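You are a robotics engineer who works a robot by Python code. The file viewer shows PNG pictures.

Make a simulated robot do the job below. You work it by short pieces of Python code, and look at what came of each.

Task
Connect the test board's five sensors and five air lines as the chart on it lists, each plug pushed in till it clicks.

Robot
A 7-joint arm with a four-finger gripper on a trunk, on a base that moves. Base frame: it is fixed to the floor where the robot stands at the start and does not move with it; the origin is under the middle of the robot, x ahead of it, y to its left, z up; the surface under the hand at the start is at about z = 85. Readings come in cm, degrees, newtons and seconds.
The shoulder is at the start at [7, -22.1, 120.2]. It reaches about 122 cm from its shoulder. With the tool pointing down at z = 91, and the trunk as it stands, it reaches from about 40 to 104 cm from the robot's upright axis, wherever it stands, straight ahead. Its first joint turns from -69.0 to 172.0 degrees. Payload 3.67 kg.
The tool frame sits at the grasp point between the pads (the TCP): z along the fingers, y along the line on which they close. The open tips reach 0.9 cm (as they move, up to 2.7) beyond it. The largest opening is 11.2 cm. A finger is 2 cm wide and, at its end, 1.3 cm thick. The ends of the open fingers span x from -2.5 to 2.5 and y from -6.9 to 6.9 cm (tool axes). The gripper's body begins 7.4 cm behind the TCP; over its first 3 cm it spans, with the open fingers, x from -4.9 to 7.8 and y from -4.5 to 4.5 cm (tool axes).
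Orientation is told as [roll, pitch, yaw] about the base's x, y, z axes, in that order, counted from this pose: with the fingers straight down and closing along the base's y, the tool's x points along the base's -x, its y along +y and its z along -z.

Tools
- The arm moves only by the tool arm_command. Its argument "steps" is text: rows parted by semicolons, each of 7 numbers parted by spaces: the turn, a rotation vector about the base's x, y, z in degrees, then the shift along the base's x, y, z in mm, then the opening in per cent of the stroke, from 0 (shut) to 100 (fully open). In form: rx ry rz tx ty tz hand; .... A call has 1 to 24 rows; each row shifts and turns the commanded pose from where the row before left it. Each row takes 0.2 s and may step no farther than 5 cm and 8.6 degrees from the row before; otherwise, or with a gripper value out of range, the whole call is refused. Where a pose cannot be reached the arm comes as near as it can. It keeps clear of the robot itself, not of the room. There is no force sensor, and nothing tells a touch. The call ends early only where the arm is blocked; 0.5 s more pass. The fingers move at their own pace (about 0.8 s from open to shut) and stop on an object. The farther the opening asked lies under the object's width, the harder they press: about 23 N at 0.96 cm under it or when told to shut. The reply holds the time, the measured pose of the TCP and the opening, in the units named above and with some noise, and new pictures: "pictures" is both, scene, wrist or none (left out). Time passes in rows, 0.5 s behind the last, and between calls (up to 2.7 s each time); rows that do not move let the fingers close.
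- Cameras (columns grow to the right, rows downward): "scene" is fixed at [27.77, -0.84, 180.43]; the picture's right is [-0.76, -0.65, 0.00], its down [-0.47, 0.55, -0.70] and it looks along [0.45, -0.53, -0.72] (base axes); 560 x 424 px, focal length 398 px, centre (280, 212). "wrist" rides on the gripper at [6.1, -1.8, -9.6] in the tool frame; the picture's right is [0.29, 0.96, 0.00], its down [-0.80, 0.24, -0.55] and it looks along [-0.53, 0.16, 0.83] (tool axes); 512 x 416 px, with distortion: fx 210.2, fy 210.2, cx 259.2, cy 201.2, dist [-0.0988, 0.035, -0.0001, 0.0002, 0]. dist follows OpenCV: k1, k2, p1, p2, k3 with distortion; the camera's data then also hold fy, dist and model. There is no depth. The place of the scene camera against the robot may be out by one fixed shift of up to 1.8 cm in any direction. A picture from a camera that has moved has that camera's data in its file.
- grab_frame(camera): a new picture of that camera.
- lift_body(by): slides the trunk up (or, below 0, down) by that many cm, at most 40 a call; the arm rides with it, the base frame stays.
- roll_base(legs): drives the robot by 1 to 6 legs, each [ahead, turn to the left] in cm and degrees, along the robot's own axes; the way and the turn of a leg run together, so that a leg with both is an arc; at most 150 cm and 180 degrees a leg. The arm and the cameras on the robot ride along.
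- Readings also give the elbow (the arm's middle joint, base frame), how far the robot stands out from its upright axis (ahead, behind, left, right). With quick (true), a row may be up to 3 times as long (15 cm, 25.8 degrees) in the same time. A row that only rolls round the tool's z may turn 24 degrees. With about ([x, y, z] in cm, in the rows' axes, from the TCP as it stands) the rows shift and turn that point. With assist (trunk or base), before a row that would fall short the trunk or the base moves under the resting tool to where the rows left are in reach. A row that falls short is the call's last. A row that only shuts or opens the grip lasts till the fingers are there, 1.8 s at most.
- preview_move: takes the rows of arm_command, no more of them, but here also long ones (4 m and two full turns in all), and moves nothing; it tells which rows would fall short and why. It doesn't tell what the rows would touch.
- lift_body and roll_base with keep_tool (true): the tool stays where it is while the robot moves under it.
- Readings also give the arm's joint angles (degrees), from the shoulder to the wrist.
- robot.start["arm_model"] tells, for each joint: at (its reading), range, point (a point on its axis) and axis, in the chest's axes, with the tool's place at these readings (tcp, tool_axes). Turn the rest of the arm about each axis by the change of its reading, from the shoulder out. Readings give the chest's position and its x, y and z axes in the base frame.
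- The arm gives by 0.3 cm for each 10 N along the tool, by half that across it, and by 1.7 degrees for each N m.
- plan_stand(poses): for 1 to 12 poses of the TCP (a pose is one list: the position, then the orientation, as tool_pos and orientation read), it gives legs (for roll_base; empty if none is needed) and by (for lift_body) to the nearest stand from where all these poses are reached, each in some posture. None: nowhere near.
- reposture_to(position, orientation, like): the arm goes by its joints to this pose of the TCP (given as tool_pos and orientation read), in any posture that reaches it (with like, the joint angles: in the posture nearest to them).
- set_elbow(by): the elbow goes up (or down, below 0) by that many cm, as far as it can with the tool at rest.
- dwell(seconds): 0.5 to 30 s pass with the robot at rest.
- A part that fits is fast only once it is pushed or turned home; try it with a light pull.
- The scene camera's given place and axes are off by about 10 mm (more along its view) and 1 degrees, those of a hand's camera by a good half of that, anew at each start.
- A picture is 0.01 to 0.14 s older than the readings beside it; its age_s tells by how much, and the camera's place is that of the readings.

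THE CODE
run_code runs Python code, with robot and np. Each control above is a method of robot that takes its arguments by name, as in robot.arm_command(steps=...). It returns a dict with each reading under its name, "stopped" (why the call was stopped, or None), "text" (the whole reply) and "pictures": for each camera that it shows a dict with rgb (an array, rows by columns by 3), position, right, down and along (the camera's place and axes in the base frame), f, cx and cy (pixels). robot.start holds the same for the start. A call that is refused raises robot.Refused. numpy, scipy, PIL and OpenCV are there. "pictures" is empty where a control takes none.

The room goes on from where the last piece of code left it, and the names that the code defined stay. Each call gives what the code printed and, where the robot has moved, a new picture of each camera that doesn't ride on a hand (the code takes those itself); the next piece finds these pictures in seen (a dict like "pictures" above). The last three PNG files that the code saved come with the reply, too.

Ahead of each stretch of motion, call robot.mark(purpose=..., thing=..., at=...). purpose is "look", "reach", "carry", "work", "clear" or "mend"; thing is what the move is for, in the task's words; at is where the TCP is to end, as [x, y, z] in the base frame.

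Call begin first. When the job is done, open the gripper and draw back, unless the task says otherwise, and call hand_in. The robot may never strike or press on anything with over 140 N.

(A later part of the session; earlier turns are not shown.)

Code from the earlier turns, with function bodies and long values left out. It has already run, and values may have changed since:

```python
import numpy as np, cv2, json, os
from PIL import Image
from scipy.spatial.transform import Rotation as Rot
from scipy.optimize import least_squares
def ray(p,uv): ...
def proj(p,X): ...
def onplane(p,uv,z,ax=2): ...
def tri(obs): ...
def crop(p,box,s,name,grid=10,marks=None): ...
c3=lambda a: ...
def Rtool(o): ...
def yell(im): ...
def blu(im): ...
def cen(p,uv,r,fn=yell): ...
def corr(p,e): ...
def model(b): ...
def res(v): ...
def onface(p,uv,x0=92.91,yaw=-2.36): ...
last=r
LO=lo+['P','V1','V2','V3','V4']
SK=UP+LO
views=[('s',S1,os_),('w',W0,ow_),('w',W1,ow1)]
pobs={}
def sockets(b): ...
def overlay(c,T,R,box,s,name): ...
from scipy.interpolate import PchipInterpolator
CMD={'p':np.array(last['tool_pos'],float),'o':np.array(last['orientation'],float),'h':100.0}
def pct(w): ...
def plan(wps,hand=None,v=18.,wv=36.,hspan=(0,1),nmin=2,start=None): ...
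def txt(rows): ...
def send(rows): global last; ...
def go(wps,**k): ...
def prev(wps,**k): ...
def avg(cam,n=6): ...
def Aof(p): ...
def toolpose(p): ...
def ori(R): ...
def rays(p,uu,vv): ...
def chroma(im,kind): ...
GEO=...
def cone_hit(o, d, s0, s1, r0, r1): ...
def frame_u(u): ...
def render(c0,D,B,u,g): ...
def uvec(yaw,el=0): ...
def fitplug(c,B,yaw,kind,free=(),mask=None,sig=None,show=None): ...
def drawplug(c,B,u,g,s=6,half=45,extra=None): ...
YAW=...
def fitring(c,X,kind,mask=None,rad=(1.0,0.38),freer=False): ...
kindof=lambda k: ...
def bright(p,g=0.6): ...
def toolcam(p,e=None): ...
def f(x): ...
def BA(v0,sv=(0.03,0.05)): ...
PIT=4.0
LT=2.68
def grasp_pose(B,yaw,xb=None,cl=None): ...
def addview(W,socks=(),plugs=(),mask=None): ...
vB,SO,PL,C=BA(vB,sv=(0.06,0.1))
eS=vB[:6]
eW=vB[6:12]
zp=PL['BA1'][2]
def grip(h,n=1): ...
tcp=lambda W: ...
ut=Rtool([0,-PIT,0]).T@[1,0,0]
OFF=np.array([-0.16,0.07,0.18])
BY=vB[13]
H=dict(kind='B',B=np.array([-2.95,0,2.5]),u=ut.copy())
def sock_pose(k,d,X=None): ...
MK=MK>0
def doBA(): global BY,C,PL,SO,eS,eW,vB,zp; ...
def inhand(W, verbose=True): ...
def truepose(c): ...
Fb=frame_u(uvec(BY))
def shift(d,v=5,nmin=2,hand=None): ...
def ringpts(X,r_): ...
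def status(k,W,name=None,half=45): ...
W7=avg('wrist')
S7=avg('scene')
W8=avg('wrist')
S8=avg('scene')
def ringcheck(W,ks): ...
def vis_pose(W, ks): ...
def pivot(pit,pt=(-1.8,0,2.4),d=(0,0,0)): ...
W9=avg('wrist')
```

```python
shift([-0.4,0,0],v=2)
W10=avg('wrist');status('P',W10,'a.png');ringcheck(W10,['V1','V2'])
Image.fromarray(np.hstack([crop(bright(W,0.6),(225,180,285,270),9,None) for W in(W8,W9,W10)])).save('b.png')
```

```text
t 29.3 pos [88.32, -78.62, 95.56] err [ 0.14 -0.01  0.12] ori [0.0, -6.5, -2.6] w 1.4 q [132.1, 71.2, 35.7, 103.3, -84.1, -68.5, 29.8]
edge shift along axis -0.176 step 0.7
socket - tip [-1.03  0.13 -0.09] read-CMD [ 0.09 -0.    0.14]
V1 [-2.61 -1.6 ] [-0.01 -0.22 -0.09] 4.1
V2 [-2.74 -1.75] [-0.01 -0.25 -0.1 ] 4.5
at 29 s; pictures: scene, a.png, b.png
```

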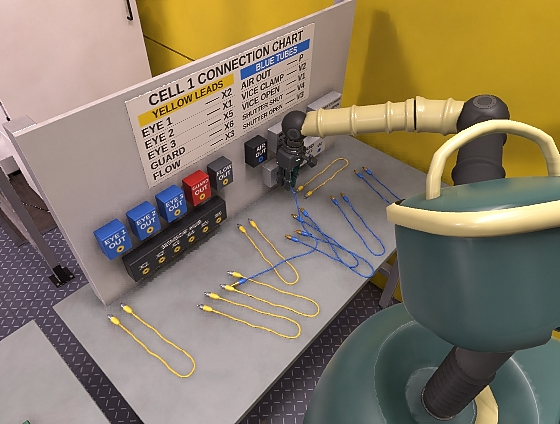

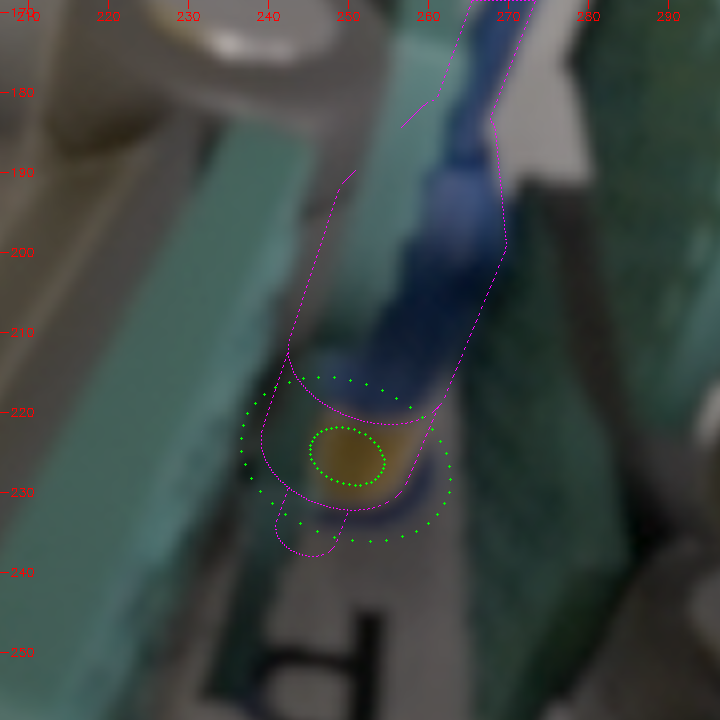

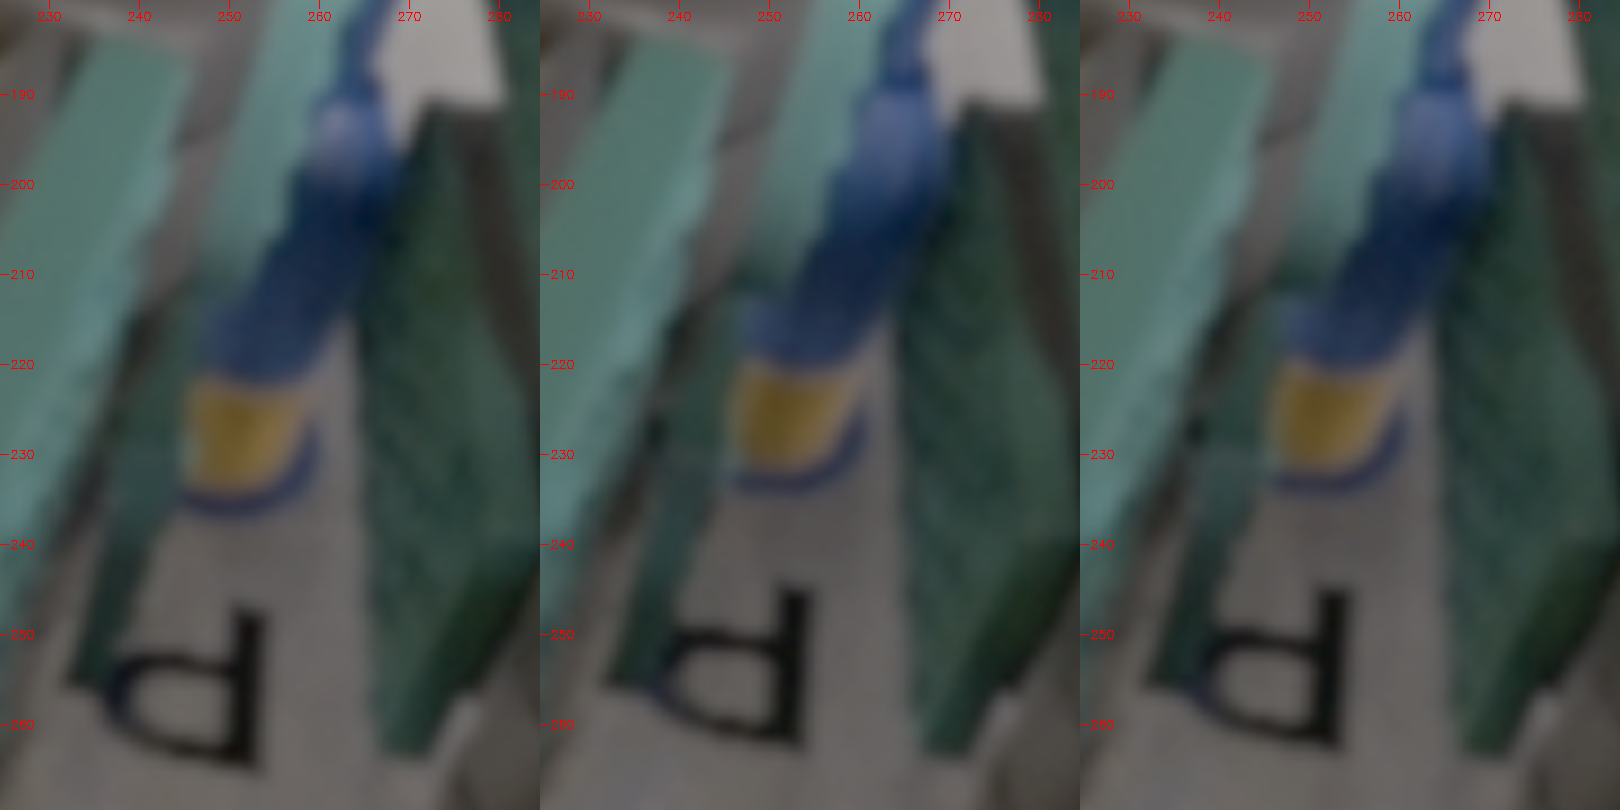

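```python
def ortho(c,xr,yr,s=20,z=None,name=None,marks=None,grid=5):
    z=zp-0.3 if z is None else z
    xs=xr[1]-np.arange(int((xr[1]-xr[0])*s))/s;ys=yr[1]-np.arange(int((yr[1]-yr[0])*s))/s
    X,Y=np.meshgrid(xs,ys,indexing='ij');P=np.c_[X.ravel(),Y.ravel(),np.full(X.size,z)]
    q=proj(c,P).astype(np.float32);d=P-c['position'];al=d@c['along'];q[al<0.45*np.linalg.norm(d,axis=1)]=-9
    o=cv2.remap(c['rgb'],q[:,0].reshape(X.shape),q[:,1].reshape(X.shape),cv2.INTER_CUBIC)
    f=lambda x,y:(int((yr[1]-y)*s),int((xr[1]-x)*s))
    for x in np.arange(np.ceil(xr[0]/grid)*grid,xr[1],grid):
        cv2.putText(o,'%d'%x,(2,f(x,0)[1]+4),0,0.45,(255,0,0),1)
        for y in np.arange(np.ceil(yr[0]/grid)*grid,yr[1],grid): cv2.circle(o,f(x,y),1,(255,0,0),-1)
    for y in np.arange(np.ceil(yr[0]/grid)*grid,yr[1],grid): cv2.putText(o,'%d'%y,(f(0,y)[0]-16,12),0,0.45,(255,0,0),1)
    for m in (marks or []): cv2.polylines(o,[np.array([f(*a[:2]) for a in m],np.int32)],True,(255,0,255),1)
    if name: Image.fromarray(o).save(name)
    return o
def feet(B,yaw,w=3.0,xb=None):
    T,o,_=grasp_pose(B,yaw,xb);R=Rtool(o)
    return [[T+R@np.array([x,sg*y,LT]) for x,y in((a,w/2),(b,w/2),(b,w/2+1.3),(a,w/2+1.3))] for a,b in((-2.5,-.5),(.5,2.5)) for sg in(-1,1)]
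S8=avg('scene',10);cS=corr(S8,eS)
B,yw,e,_=fitplug(cS,onplane(cS,(238.5,282),zp),70,'B');print(B,yw,e)
ortho(cS,(62,92),(-62,-28),s=30,z=zp,name='a.png',marks=feet(B,yw,2.4))
ortho(cS,(45,100),(-125,-5),s=12,name='b.png')
```

```text
[ 76.98700331 -43.1500234   85.61768356] 68.16757069426734 0.17459810271840084
at 29 s; pictures: a.png, b.png
```

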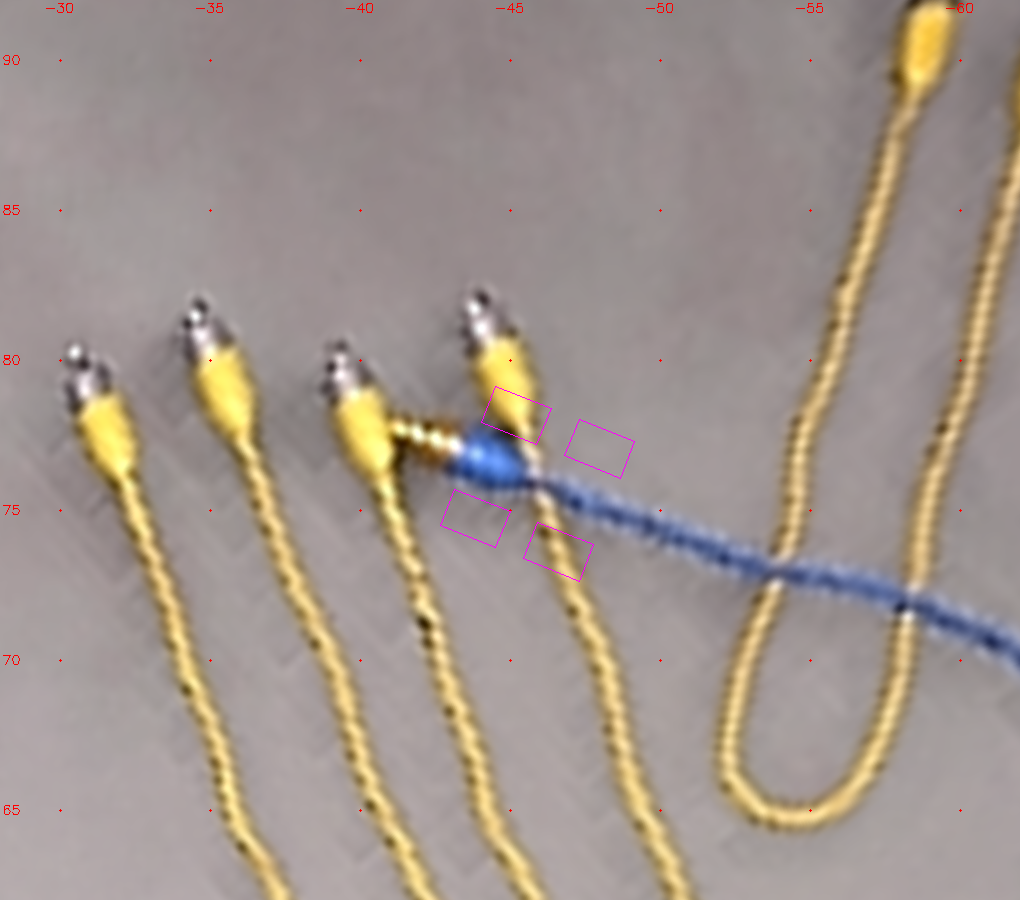

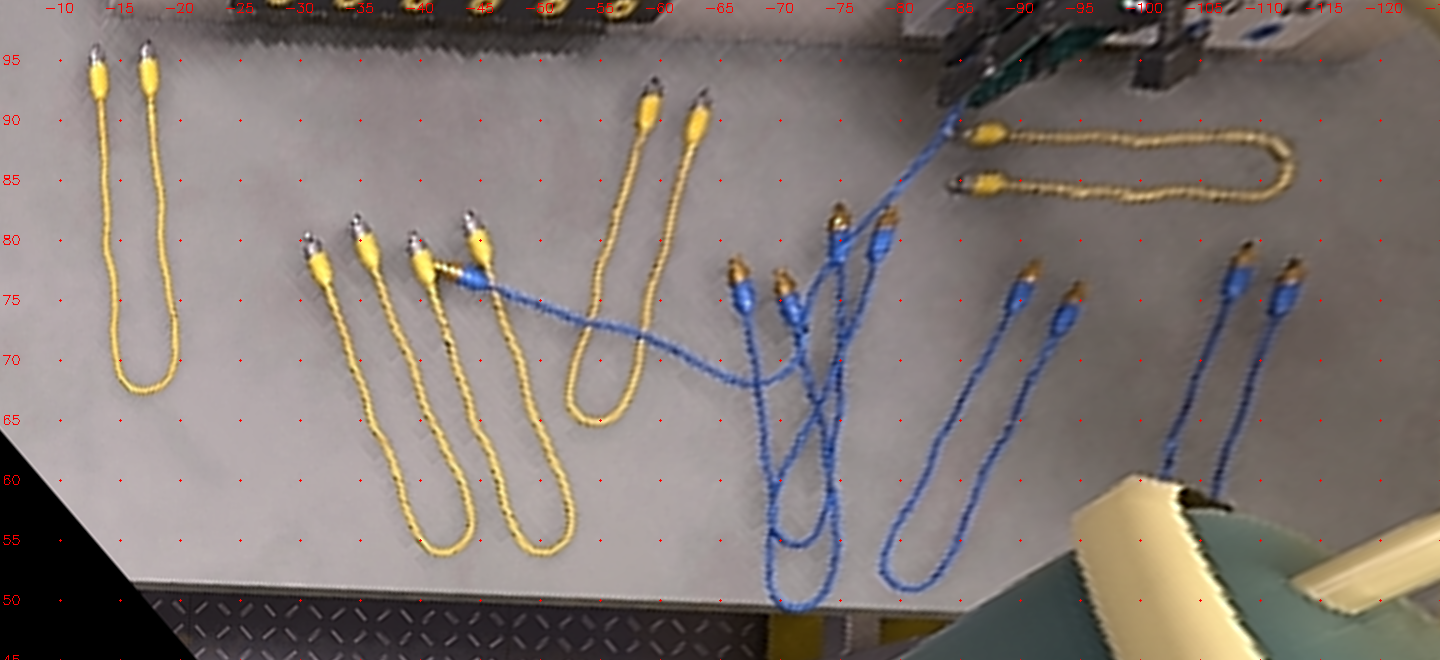

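```python
def release_rows(w=2.8):
    return [(np.r_[np.zeros(6),pct(w)],np.r_[CMD['p'],CMD['o']])]
def pull_away(): return (CMD['p']+Fb@np.array([-1.5,0,3.5]),CMD['o'].copy())
robot.mark(purpose='clear',thing='plug in socket P',at=pull_away()[0].round(1).tolist())
send(release_rows(2.6));W11=avg('wrist');ringcheck(W11,['V1','V2'])
robot.mark(purpose='mend',thing='blue tube, whose free plug lies against a yellow plug',at=[74.3,-50.8,87.8])
go([pull_away(),([80,-66,101],[0,-2,35]),([74.3-OFF[0],-50.9,92.5],[0,0,71])],v=20)
W12=avg('wrist');c=corr(W12,eW)
crop(W12,(0,0,512,416),2.5,'b.png',grid=50);ortho(c,(64,86),(-60,-36),s=36,z=zp-0.1,name='a.png')
Image.fromarray(np.hstack([crop(bright(W,0.6),(215,170,295,270),8,None) for W in(W10,W11)])).save('c.png')
```

```text
t 30.0 pos [88.01, -78.53, 95.55] err [-0.17  0.08  0.11] ori [0.0, -6.3, -2.6] w 2.57 q [132.2, 71.4, 35.7, 103.5, -84.1, -68.6, 29.8]
V1 [-2.71 -1.18] [-0.01 -0.21 -0.05] 10.1
V2 [-2.55 -0.99] [-0.01 -0.2  -0.03] 4.7
t 33.8 pos [74.3, -50.79, 92.54] err [-0.16  0.11  0.04] ori [0.1, 0.0, 71.0] w 2.57 q [124.5, 57.0, 41.7, 129.6, -87.0, -64.7, -5.2]
at 34 s; pictures: scene, b.png, a.png, c.png
```

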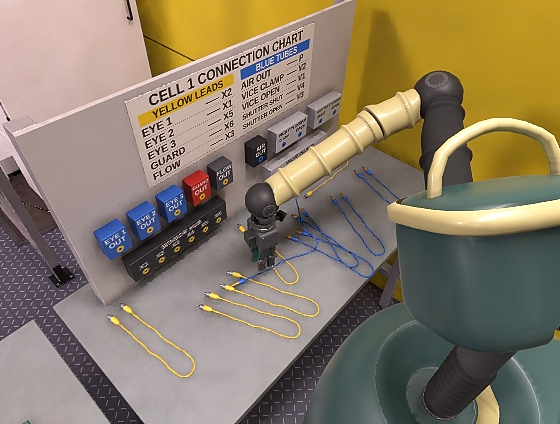

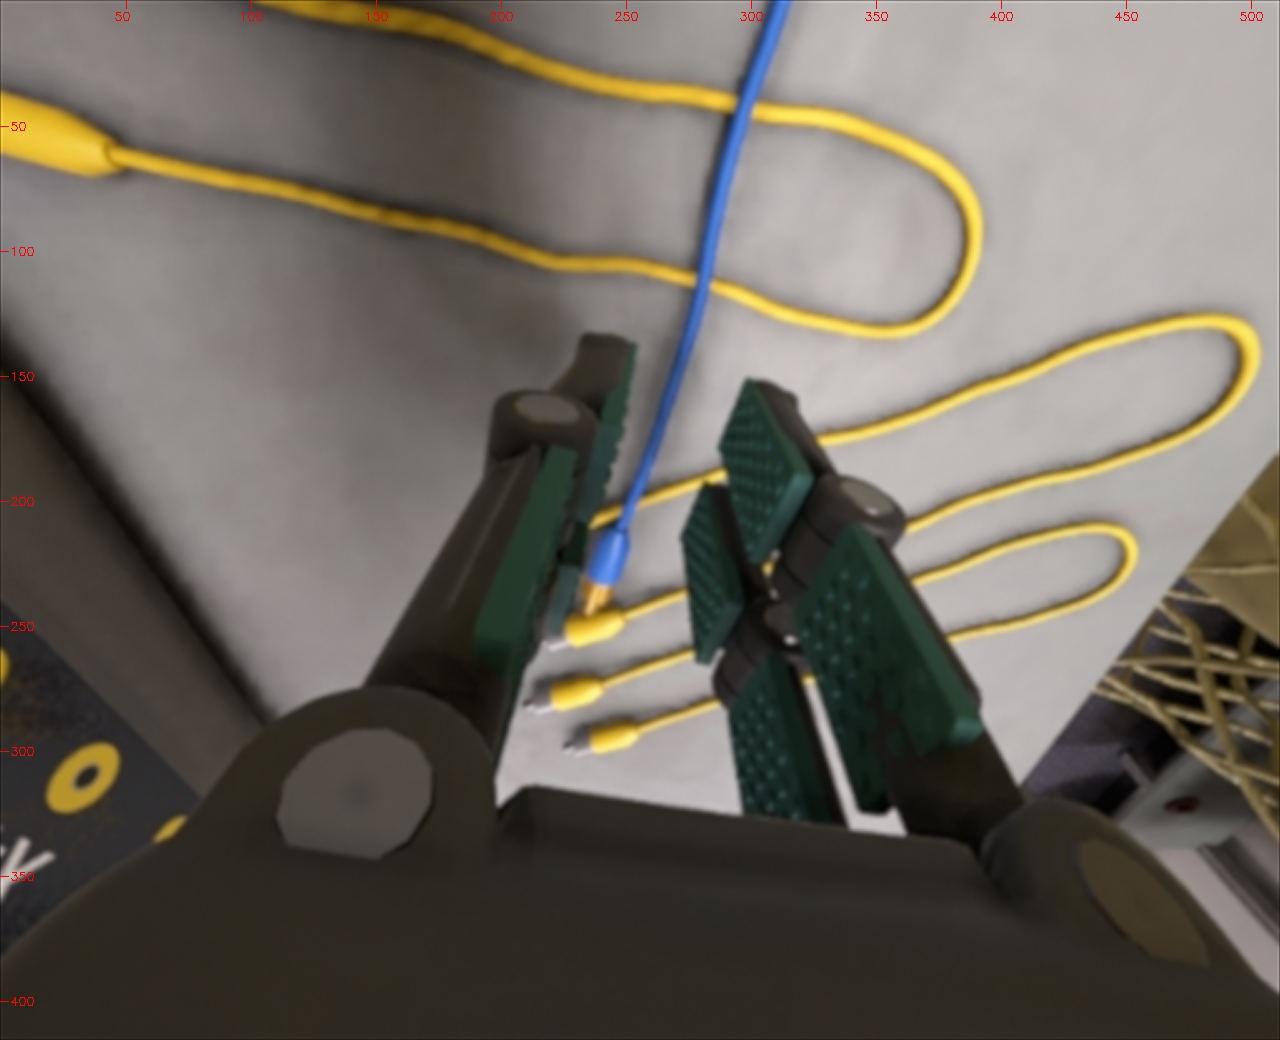

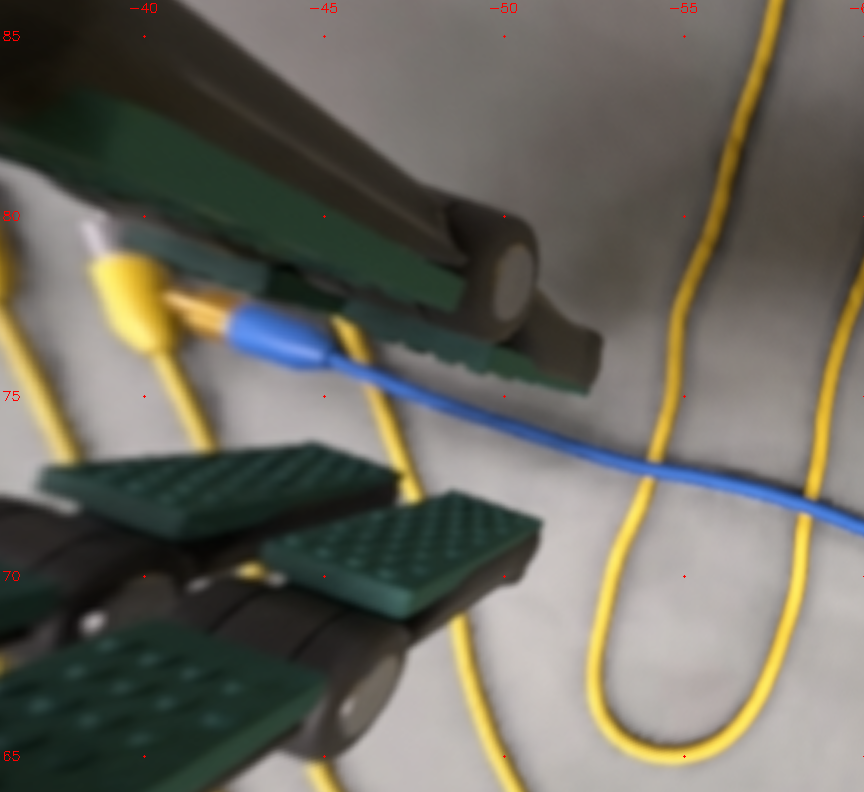

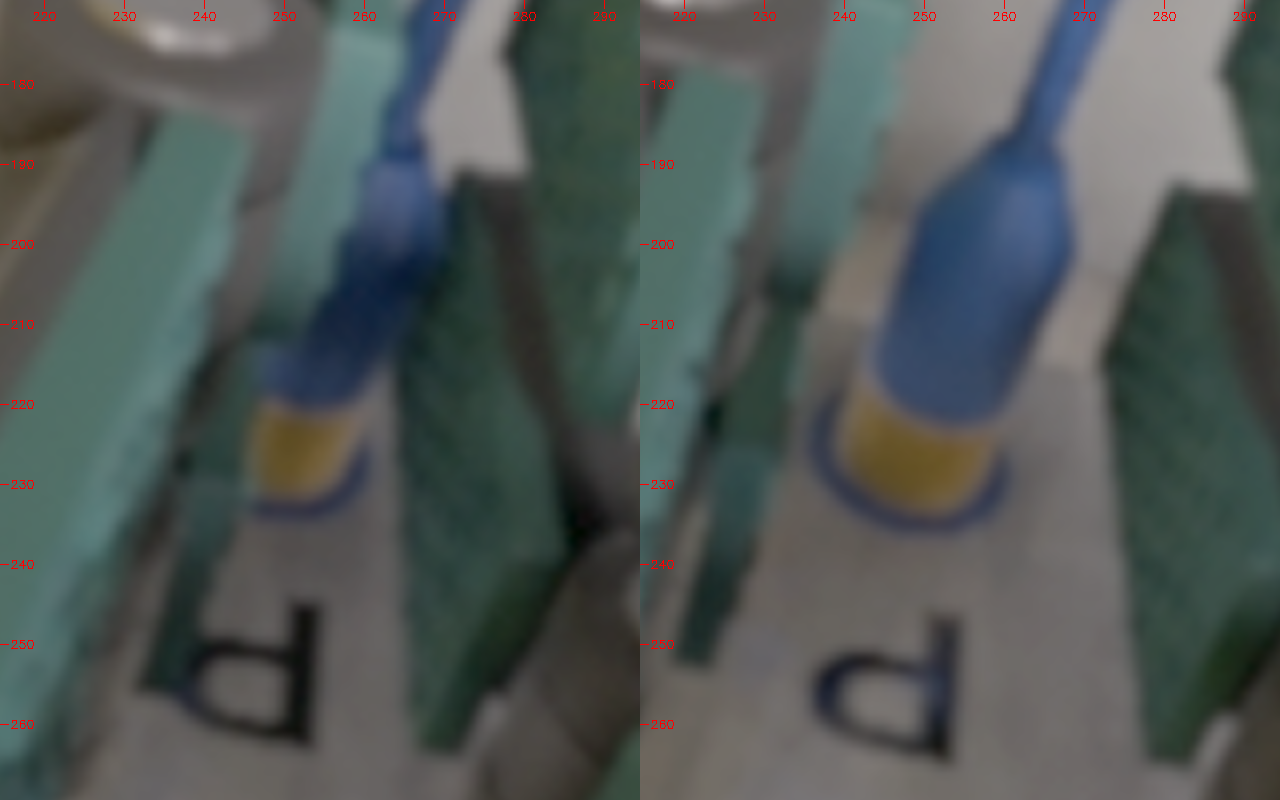

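```python
OFF=np.array([-0.16,0.07,0.15]);XB=-3.2
def closerow(rows,h=0): return rows+[(np.r_[np.zeros(6),h],rows[-1][1])]
send(closerow(plan([(np.array([73.8,-50.5,87.72])-OFF,[0,0,72])],v=9)))
if last['grip_width']>0.15:
    rows=plan([(CMD['p']+[0.2,-0.4,4.5],[0,0,66]),([77.2,-51.6,91.5],[0,0,30]),([77.6,-51.4,88.0],[0,0,27])],v=14,wv=40)
    send(closerow(rows,pct(3.0)))
    T,o,zt=grasp_pose([84.8,-47.7],27);go([(CMD['p']+[0.8,0.4,2.2],[0,-2,27]),(T+[0,0,3.5]-OFF,o)],v=12)
W13=avg('wrist');c=corr(W13,eW)
crop(W13,(0,0,512,416),2.5,'b.png',grid=50);ortho(c,(68,92),(-62,-36),s=36,z=zp,name='a.png')
```

```text
t 35.8 pos [73.83, -50.41, 87.73] err [-0.13  0.16  0.16] ori [0.0, 0.0, 72.1] w 0.38 q [119.9, 55.3, 40.1, 129.3, -92.3, -60.8, -3.2]
t 38.6 pos [77.49, -51.37, 87.91] err [-0.11  0.03 -0.09] ori [-0.3, -0.1, 27.0] w 2.92 q [119.8, 53.8, 40.4, 124.6, -89.5, -60.3, 37.7]
t 40.0 pos [81.77, -49.21, 91.22] err [-0.19  0.09 -0.03] ori [0.0, -4.0, 27.0] w 2.92 q [120.6, 51.8, 43.4, 121.4, -87.1, -59.2, 36.5]
at 40 s; pictures: scene, b.png, a.png
```

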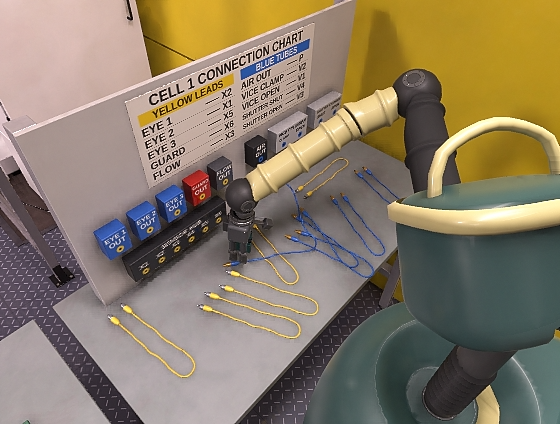

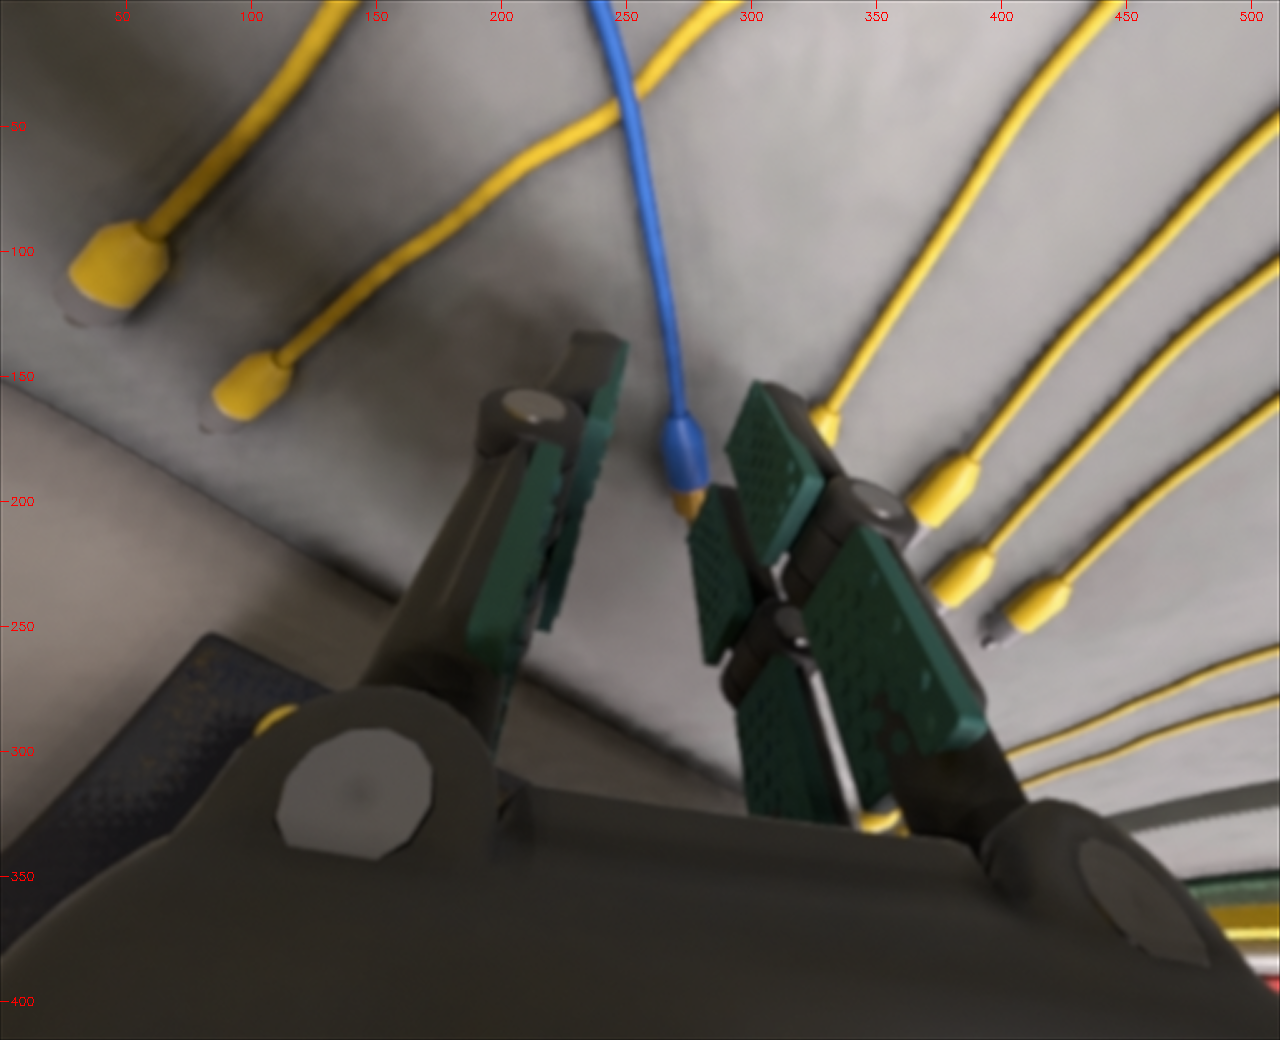

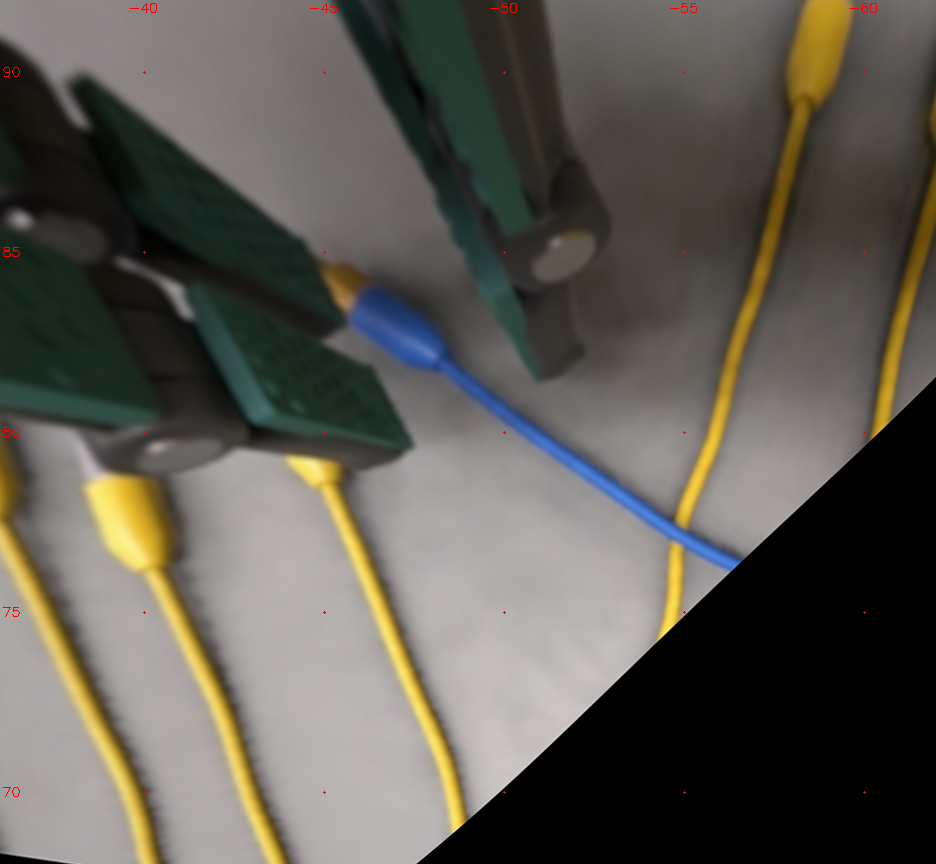

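```python
MO=np.zeros((416,512),np.uint8)
for pl in([(252,137),(243,180),(225,250),(213,256),(201,313),(214,311.5),(295,321),(288,275),(278,266),(273,215),(283,191),(289,189),(287,178),(300,148)],[(0,0),(511,0),(511,400),(480,370),(440,317),(412,316),(398,275),(372,215),(372,200),(345,186),(325,152),(300,148),(252,137),(245,128),(224,128),(214,150),(188,155),(183,185),(142,272),(108,283),(70,328),(0,370)]):
    cv2.fillPoly(MO,[np.round(pl).astype(np.int32)],1)
MO=MO>0
STATIC=set(PL)-{'BA1','BA2','YC1','YC2'};FREE=set(SK)-{'P'}
YAW.update(YA1=3,YA2=3,YB1=23,YB2=22.5,YC1=21.3,YC2=22,YD1=-12,YD2=-11.5,BD1=-27.4,BD2=-27.5,BC2=17.5,BB1=2,BB2=-17.5,BE1=-20.4)
def vis(c,X,mask):
    X=np.atleast_2d(X);d=X-c['position']
    if ((d@c['along'])<0.55*np.linalg.norm(d,axis=1)).any(): return 0
    q=np.atleast_2d(proj(c,X)).round().astype(int);ok=(q[:,0]>3)&(q[:,0]<508)&(q[:,1]>3)&(q[:,1]<412)
    return mask[q[ok,1],q[ok,0]].sum()/len(q)
def localize(W,mask,keep=True,skip=()):
    c=corr(W,eW);so={};po={}
    for k in sorted(FREE):
        if k in skip or np.linalg.norm(SO[k]-c['position'])>36 or vis(c,ringpts(SO[k],1.0),mask)<0.6 or vis(c,SO[k],mask)<1: continue
        X,e,_=fitring(c,SO[k],kindof(k),rad=(0.99,0.35),mask=mask)
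        if e<7.5 and np.linalg.norm(X-SO[k])<0.6: so[k]=proj(c,X)
    for k in sorted(STATIC):
        u=uvec(YAW[k]);n=uvec(YAW[k]+90)
        if k in skip or np.linalg.norm(PL[k]-c['position'])>32 or vis(c,[PL[k]+a*u+b*n for a in(-1.6,0,1.5) for b in(-.9,.9)],mask)<1: continue
        B,yw,e,_=fitplug(c,PL[k]+1.15*u,YAW[k],k[0],mask=mask);M=B-1.15*uvec(yw)
        if e<0.085 and np.linalg.norm(M-PL[k])<0.45: po[k]=proj(c,M)
    X=np.array([SO[k] for k in so]+[PL[k] for k in po]);U=np.array(list(so.values())+list(po.values()));sg=np.array([0.3]*len(so)+[0.55]*len(po))
    if len(X)==0: print('no landmarks');return c
    o=least_squares(lambda e:np.r_[((np.atleast_2d(proj(corr(W,eW+e),X))-U)/sg[:,None]).ravel(),e[:3]/0.08,e[3:]/0.1],np.zeros(6),loss='soft_l1')
    c2=corr(W,eW+o.x)
    if keep:
        views.append(('w',W,so))
        for k,u in po.items(): pobs[k][len(views)-1]=u
    T,R=truepose(c2);print('marks',list(so)+list(po),'rms',np.sqrt(np.mean(o.fun[:-6]**2)).round(2),'fix',(c2['position']-c['position']).round(2),'true-CMD',(T-CMD['p']).round(2),(ori(R)-CMD['o']).round(2))
    return c2
c=localize(W13,MO)
sh=[];B,yw,e,_=fitplug(c,[83.4,-46.4,zp],51,'B',mask=MO,show=sh);print(B,yw,e)
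Image.fromarray(drawplug(*sh[0],s=8,half=45)).save('b.png');ortho(corr(S8,eS),(72,90),(-58,-38),s=36,z=zp,name='a.png',marks=feet(B,yw,2.9))
```

```text
marks ['YD1'] rms 0.31 fix [-0.05 -0.07 -0.02] true-CMD [-0.27  0.09  0.12] [-0.04  0.07  0.1 ]
[ 83.32790762 -46.44488227  85.61768356] 52.95424994885011 0.06075176647894345
at 40 s; pictures: b.png, a.png
```

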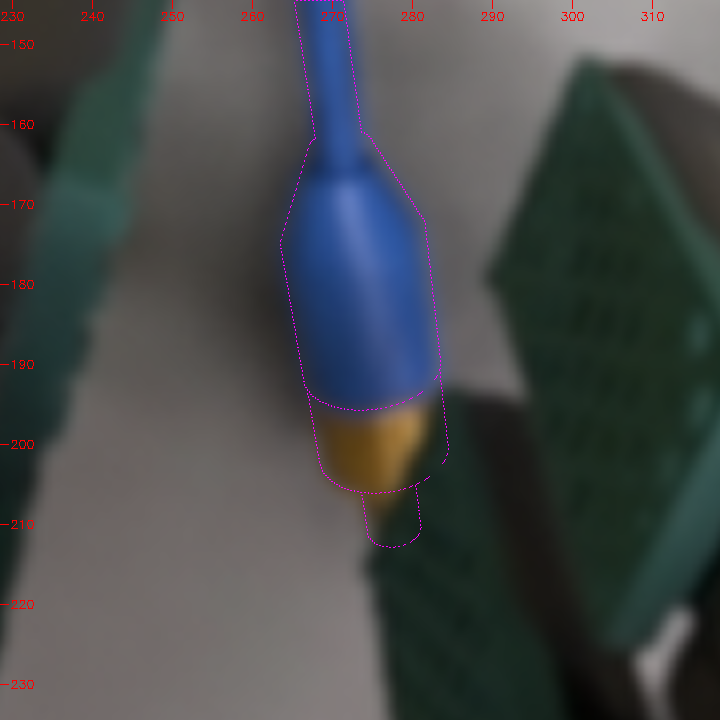

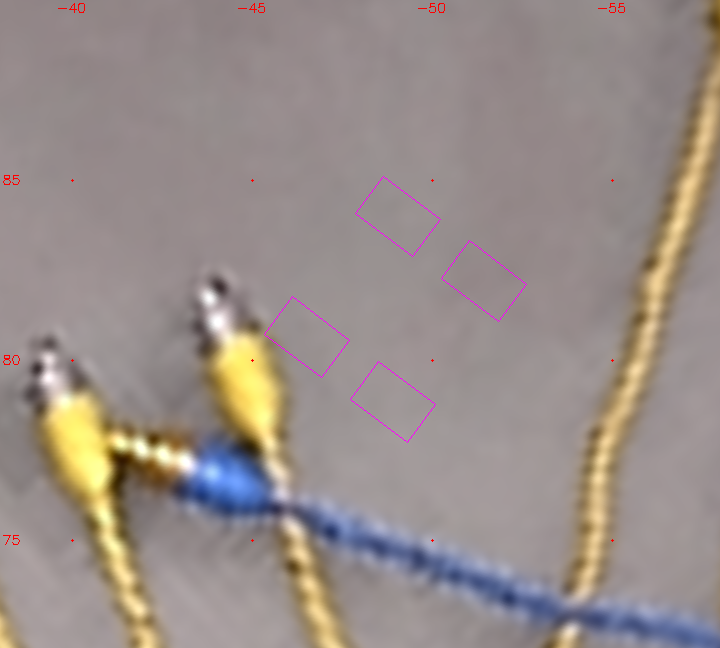

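```python
def plan(wps,hand=None,v=18.,wv=36.,hspan=(0,1),nmin=2,start=None):
    st=start or CMD
    P=np.array([np.r_[st['p'],st['o']]]+[np.r_[w[0],w[1]] for w in wps],float)
    seg=np.maximum(np.linalg.norm(np.diff(P[:,:3],axis=0),axis=1)/v,np.linalg.norm(np.diff(P[:,3:],axis=0),axis=1)/wv)+1e-4
    t=np.r_[0,np.cumsum(seg)];f=PchipInterpolator(t,P,axis=0) if len(P)>2 else (lambda s:P[0]+np.outer(np.atleast_1d(s)/t[-1],P[1]-P[0]))
    d=f(np.linspace(0,t[-1],400));ds=np.maximum(np.linalg.norm(np.diff(d[:,:3],axis=0),axis=1)/v,np.linalg.norm(np.diff(d[:,3:],axis=0),axis=1)/wv)+1e-9
    T=np.r_[0,np.cumsum(ds)];n=nmin
    while True:
        wt=np.ones(n)
        if n>2: wt[0]=0.45
        if n>5: wt[1]=0.85
        tail=[0.07,0.3,0.65] if n>4 else [0.3,0.8]
        for j,a in enumerate(tail[:n-1]): wt[-1-j]=min(wt[-1-j],a)
        if T[-1]/wt.sum()*wt.max()<=0.2: break
        n+=1
    s=np.cumsum(wt)/wt.sum()*T[-1]
    Q=np.array([np.interp(s,T,d[:,j]) for j in range(6)]).T
    h1=st['h'] if hand is None else hand;rows=[];pv=P[0]
    for i,q in enumerate(Q):
        rv=(Rot.from_euler('xyz',q[3:],degrees=True)*Rot.from_euler('xyz',pv[3:],degrees=True).inv()).as_rotvec(degrees=True)
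        a=np.clip(((i+1)/n-hspan[0])/(hspan[1]-hspan[0]+1e-9),0,1)
        rows.append((np.r_[rv,(q[:3]-pv[:3])*10,st['h']+(h1-st['h'])*a],q));pv=q
    return rows
def sock_pose(k,d):
    g=GEO[H['kind']];tip=H['B']+(g['ln']+g['lp'])*H['u'];o=np.array([0,-(5.5 if k in LO else PIT),BY])
    return SO[k]-d*uvec(BY)-Rtool(o)@tip,o
def grasp(B,yw,kind,off=None,w=None,via=()):
    global Wg
    T,o,zt=grasp_pose(B,yw);off=OFF if off is None else off
    send(closerow(plan(list(via)+[(T-off,o)],v=9,wv=36,hand=None if w is None else pct(w),hspan=(0,0.3))))
    H.update(kind=kind,B=np.array([XB,0,zt]),u=ut.copy());Wg=avg('wrist',4);inhand(Wg)
    assert 1.2<last['grip_width']<1.55,'grip width'
def carry(k,via,d=3.5,v=22):
    T,o=sock_pose(k,d);robot.mark(purpose='carry',thing=NAME(k),at=sock_pose(k,-1.1)[0].round(1).tolist())
    go([(p,o if oo is None else oo) for p,oo in via]+[(T-OFF,o)],v=v,wv=40)
FULL={'AIR':'AIR OUT','CLAMP':'VICE CLAMP','VOPEN':'VICE OPEN','SHUT':'SHUTTER SHUT','SOPEN':'SHUTTER OPEN','EYE1':'EYE 1','EYE2':'EYE 2','EYE3':'EYE 3'}
NAME=lambda k:('yellow lead' if kindof(k)=='Y' else 'blue tube')+' plug for socket '+FULL.get(k,k)
def aim(k,name='a.png'):
    global Wa,ERR
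    Wa=avg('wrist');c=localize(Wa,MK);T,R=truepose(c);g=GEO[H['kind']];s=inhand(Wa);Bh=H['B']+s*H['u']
    X,e,_=fitring(c,SO[k],kindof(k),rad=(0.99,0.35),mask=MK);tip=T+R@(Bh+(g['ln']+g['lp'])*H['u']);ERR=Fb.T@(X-tip)
    print('ring fit',(X-SO[k]).round(2),e,'socket - tip',ERR.round(2))
    c=dict(c);c['rgb']=bright(Wa,0.7)
    o=drawplug(c,T+R@Bh,R@H['u'],g,s=7,half=62,extra=[ringpts(X,0.99),ringpts(X,0.35)])
    Image.fromarray(np.hstack([o,cv2.resize(Wa['rgb'],(int(512*o.shape[0]/416),o.shape[0]),interpolation=cv2.INTER_CUBIC)])).save(name)
robot.mark(purpose='reach',thing=NAME('AIR'),at=grasp_pose(B,yw)[0].round(1).tolist())
T,o,_=grasp_pose(B,yw)
grasp(B,yw,'B',off=np.array([-0.22,0.09,0.12]),w=2.5,via=[(T-OFF+[0,0,2.2],o)])
carry('AIR',[([82,-48,95],[0,-4,50]),([84.5,-44,108],[0,-4,35]),([84,-58,111],[0,-4,8])])
aim('AIR');S9=avg('scene');crop(S9,(180,120,400,320),5,'b.png',grid=20)
```

```text
t 42.3 pos [81.28, -49.34, 88.02] err [-0.24 -0.12  0.24] ori [0.1, -4.0, 52.9] w 1.4 q [117.0, 52.2, 43.5, 120.5, -88.3, -57.0, 10.1]
edge shift along axis 0.0 step 0.86
t 46.5 pos [83.53, -70.06, 108.53] err [-0.23  0.06 -0.01] ori [0.0, -3.9, -2.2] w 1.4 q [142.8, 69.8, 39.3, 112.4, -77.6, -81.1, 38.3]
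marks ['AIR', 'CLAMP', 'GUARD', 'V1', 'V2', 'X6'] rms 0.34 fix [ 0.03  0.14 -0.01] true-CMD [-0.12  0.13  0.03] [0.1  0.08 0.08]
edge shift along axis -0.015 step 0.83
ring fit [0. 0. 0.] 3.6 socket - tip [ 3.48 -0.07  0.13]
at 47 s; pictures: scene, a.png, b.png
```

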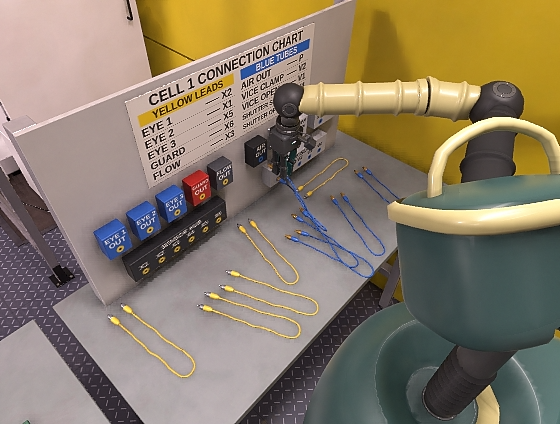

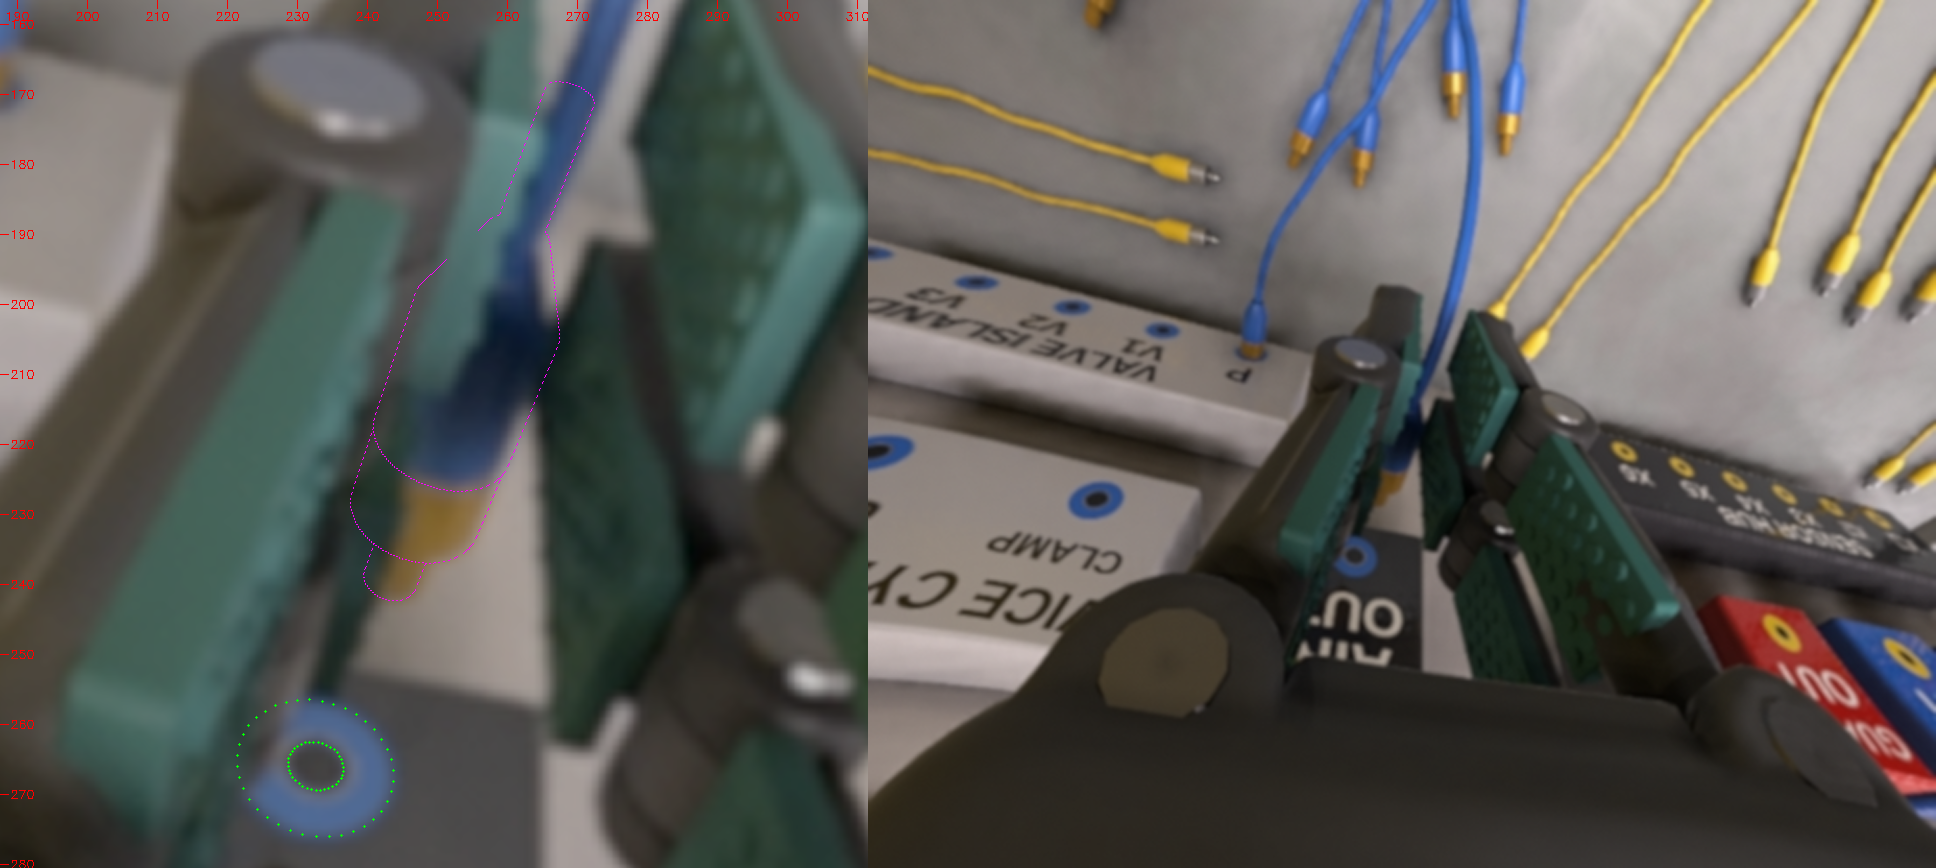

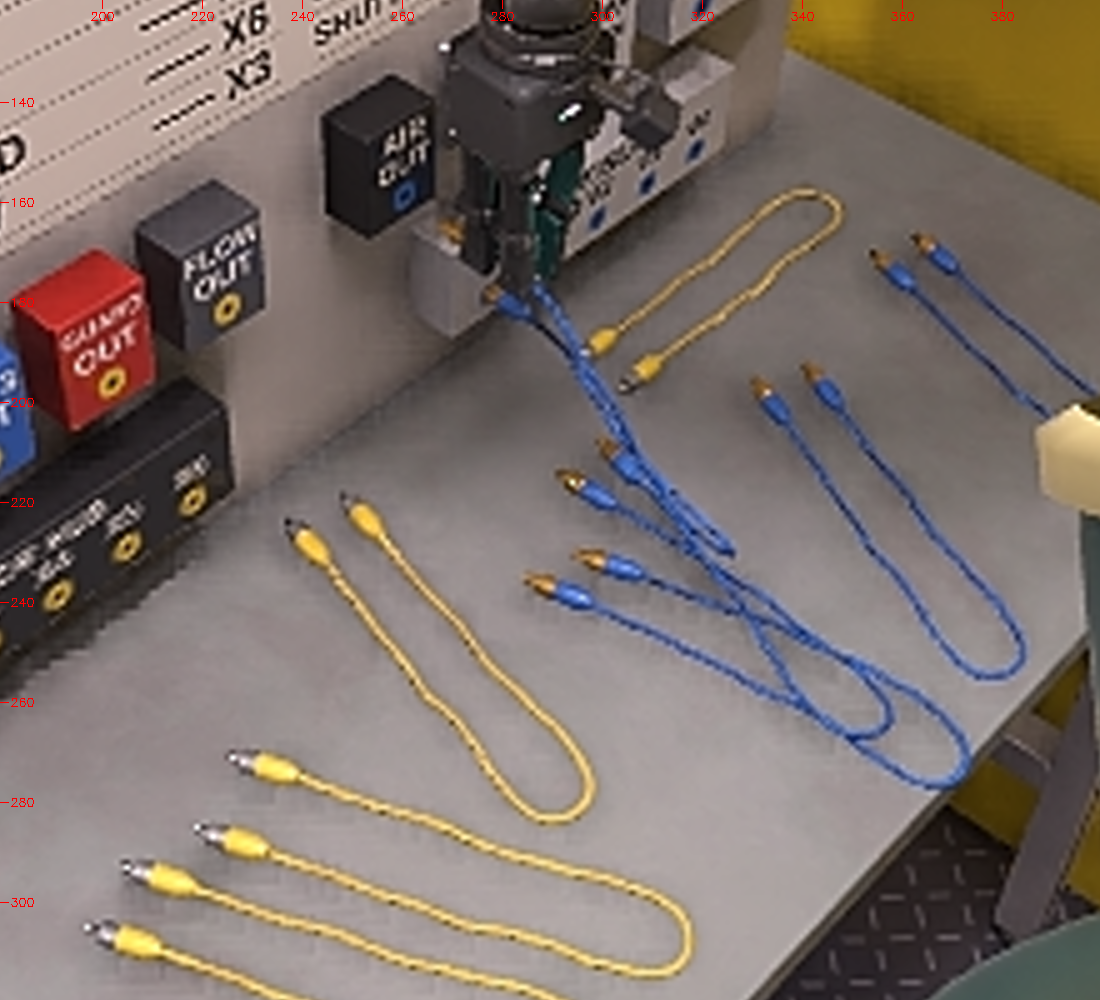

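```python
def imshift(Wx,Wy,box):
    x0,y0,x1,y1=box;a=cv2.cvtColor(Wx['rgb'],cv2.COLOR_RGB2GRAY).astype(np.float32);b=cv2.cvtColor(Wy['rgb'],cv2.COLOR_RGB2GRAY).astype(np.float32)
    r=cv2.matchTemplate(b[y0-8:y1+8,x0-8:x1+8],a[y0:y1,x0:x1],cv2.TM_CCOEFF_NORMED);j,i=np.unravel_index(r.argmax(),r.shape)
    sub=lambda l,m,n:0.5*(l-n)/(l-2*m+n)
    return np.round([i-8+(sub(*r[j,i-1:i+2]) if 0<i<16 else 0),j-8+(sub(*r[j-1:j+2,i]) if 0<j<16 else 0)],2)
def push(k,over=0.33,pull=0.2,name='a.png'):
    global Wp,Wq
    robot.mark(purpose='work',thing=NAME(k),at=sock_pose(k,-1.1)[0].round(1).tolist())
    p0=CMD['p'].copy();o=CMD['o'].copy();r0=np.array(last['tool_pos'])
    rows=plan([(p0+Fb@[ERR[0]*0.5,ERR[1],ERR[2]],o),(p0+Fb@[ERR[0]+1.1+over,ERR[1],ERR[2]],o)],v=4.5)
    send(rows);Wp=avg('wrist',4);r1=np.array(last['tool_pos']);depth=(Fb.T@(r1-r0))[0]-ERR[0];s1=inhand(Wp)
    lag=(Fb.T@((CMD['p']-p0)-(r1-r0)))
    print('pin depth',round(depth+s1-inhand(Wa,False),2),'lag',lag.round(2))
    ok=depth+s1-inhand(Wa,False)>0.85;Wq=Wp
    if ok:
        shift([-(float(np.clip(lag[0],0.1,over))+pull),0,0],v=2.5);Wq=avg('wrist',4);r2=np.array(last['tool_pos']);s2=inhand(Wq)
        print('under pull: hand moved',(Fb.T@(r2-r1)).round(2),'plug slid',round(s2-s1,2),'face moved px',imshift(Wp,Wq,(240,243,263,272)))
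    Image.fromarray(np.hstack([crop(bright(W,0.6),(215,175,295,285),7,None) for W in(Wa,Wp,Wq)])).save(name)
push('AIR')
```

```text
t 48.5 pos [88.08, -70.09, 108.81] err [-0.59  0.29  0.14] ori [-0.1, -3.3, -2.4] w 1.4 q [138.7, 64.3, 40.5, 105.4, -74.5, -78.9, 35.3]
edge shift along axis -0.013 step 0.84
pin depth 1.07 lag [ 0.36 -0.22 -0.15]
t 49.2 pos [88.03, -70.16, 108.7] err [-0.11  0.2   0.03] ori [-0.1, -4.0, -2.2] w 1.4 q [139.2, 64.9, 40.2, 106.1, -75.2, -78.6, 35.7]
edge shift along axis -0.015 step 0.79
under pull: hand moved [-0.05 -0.07 -0.11] plug slid -0.0 face moved px [-0.22  0.37]
at 49 s; pictures: scene, a.png
```

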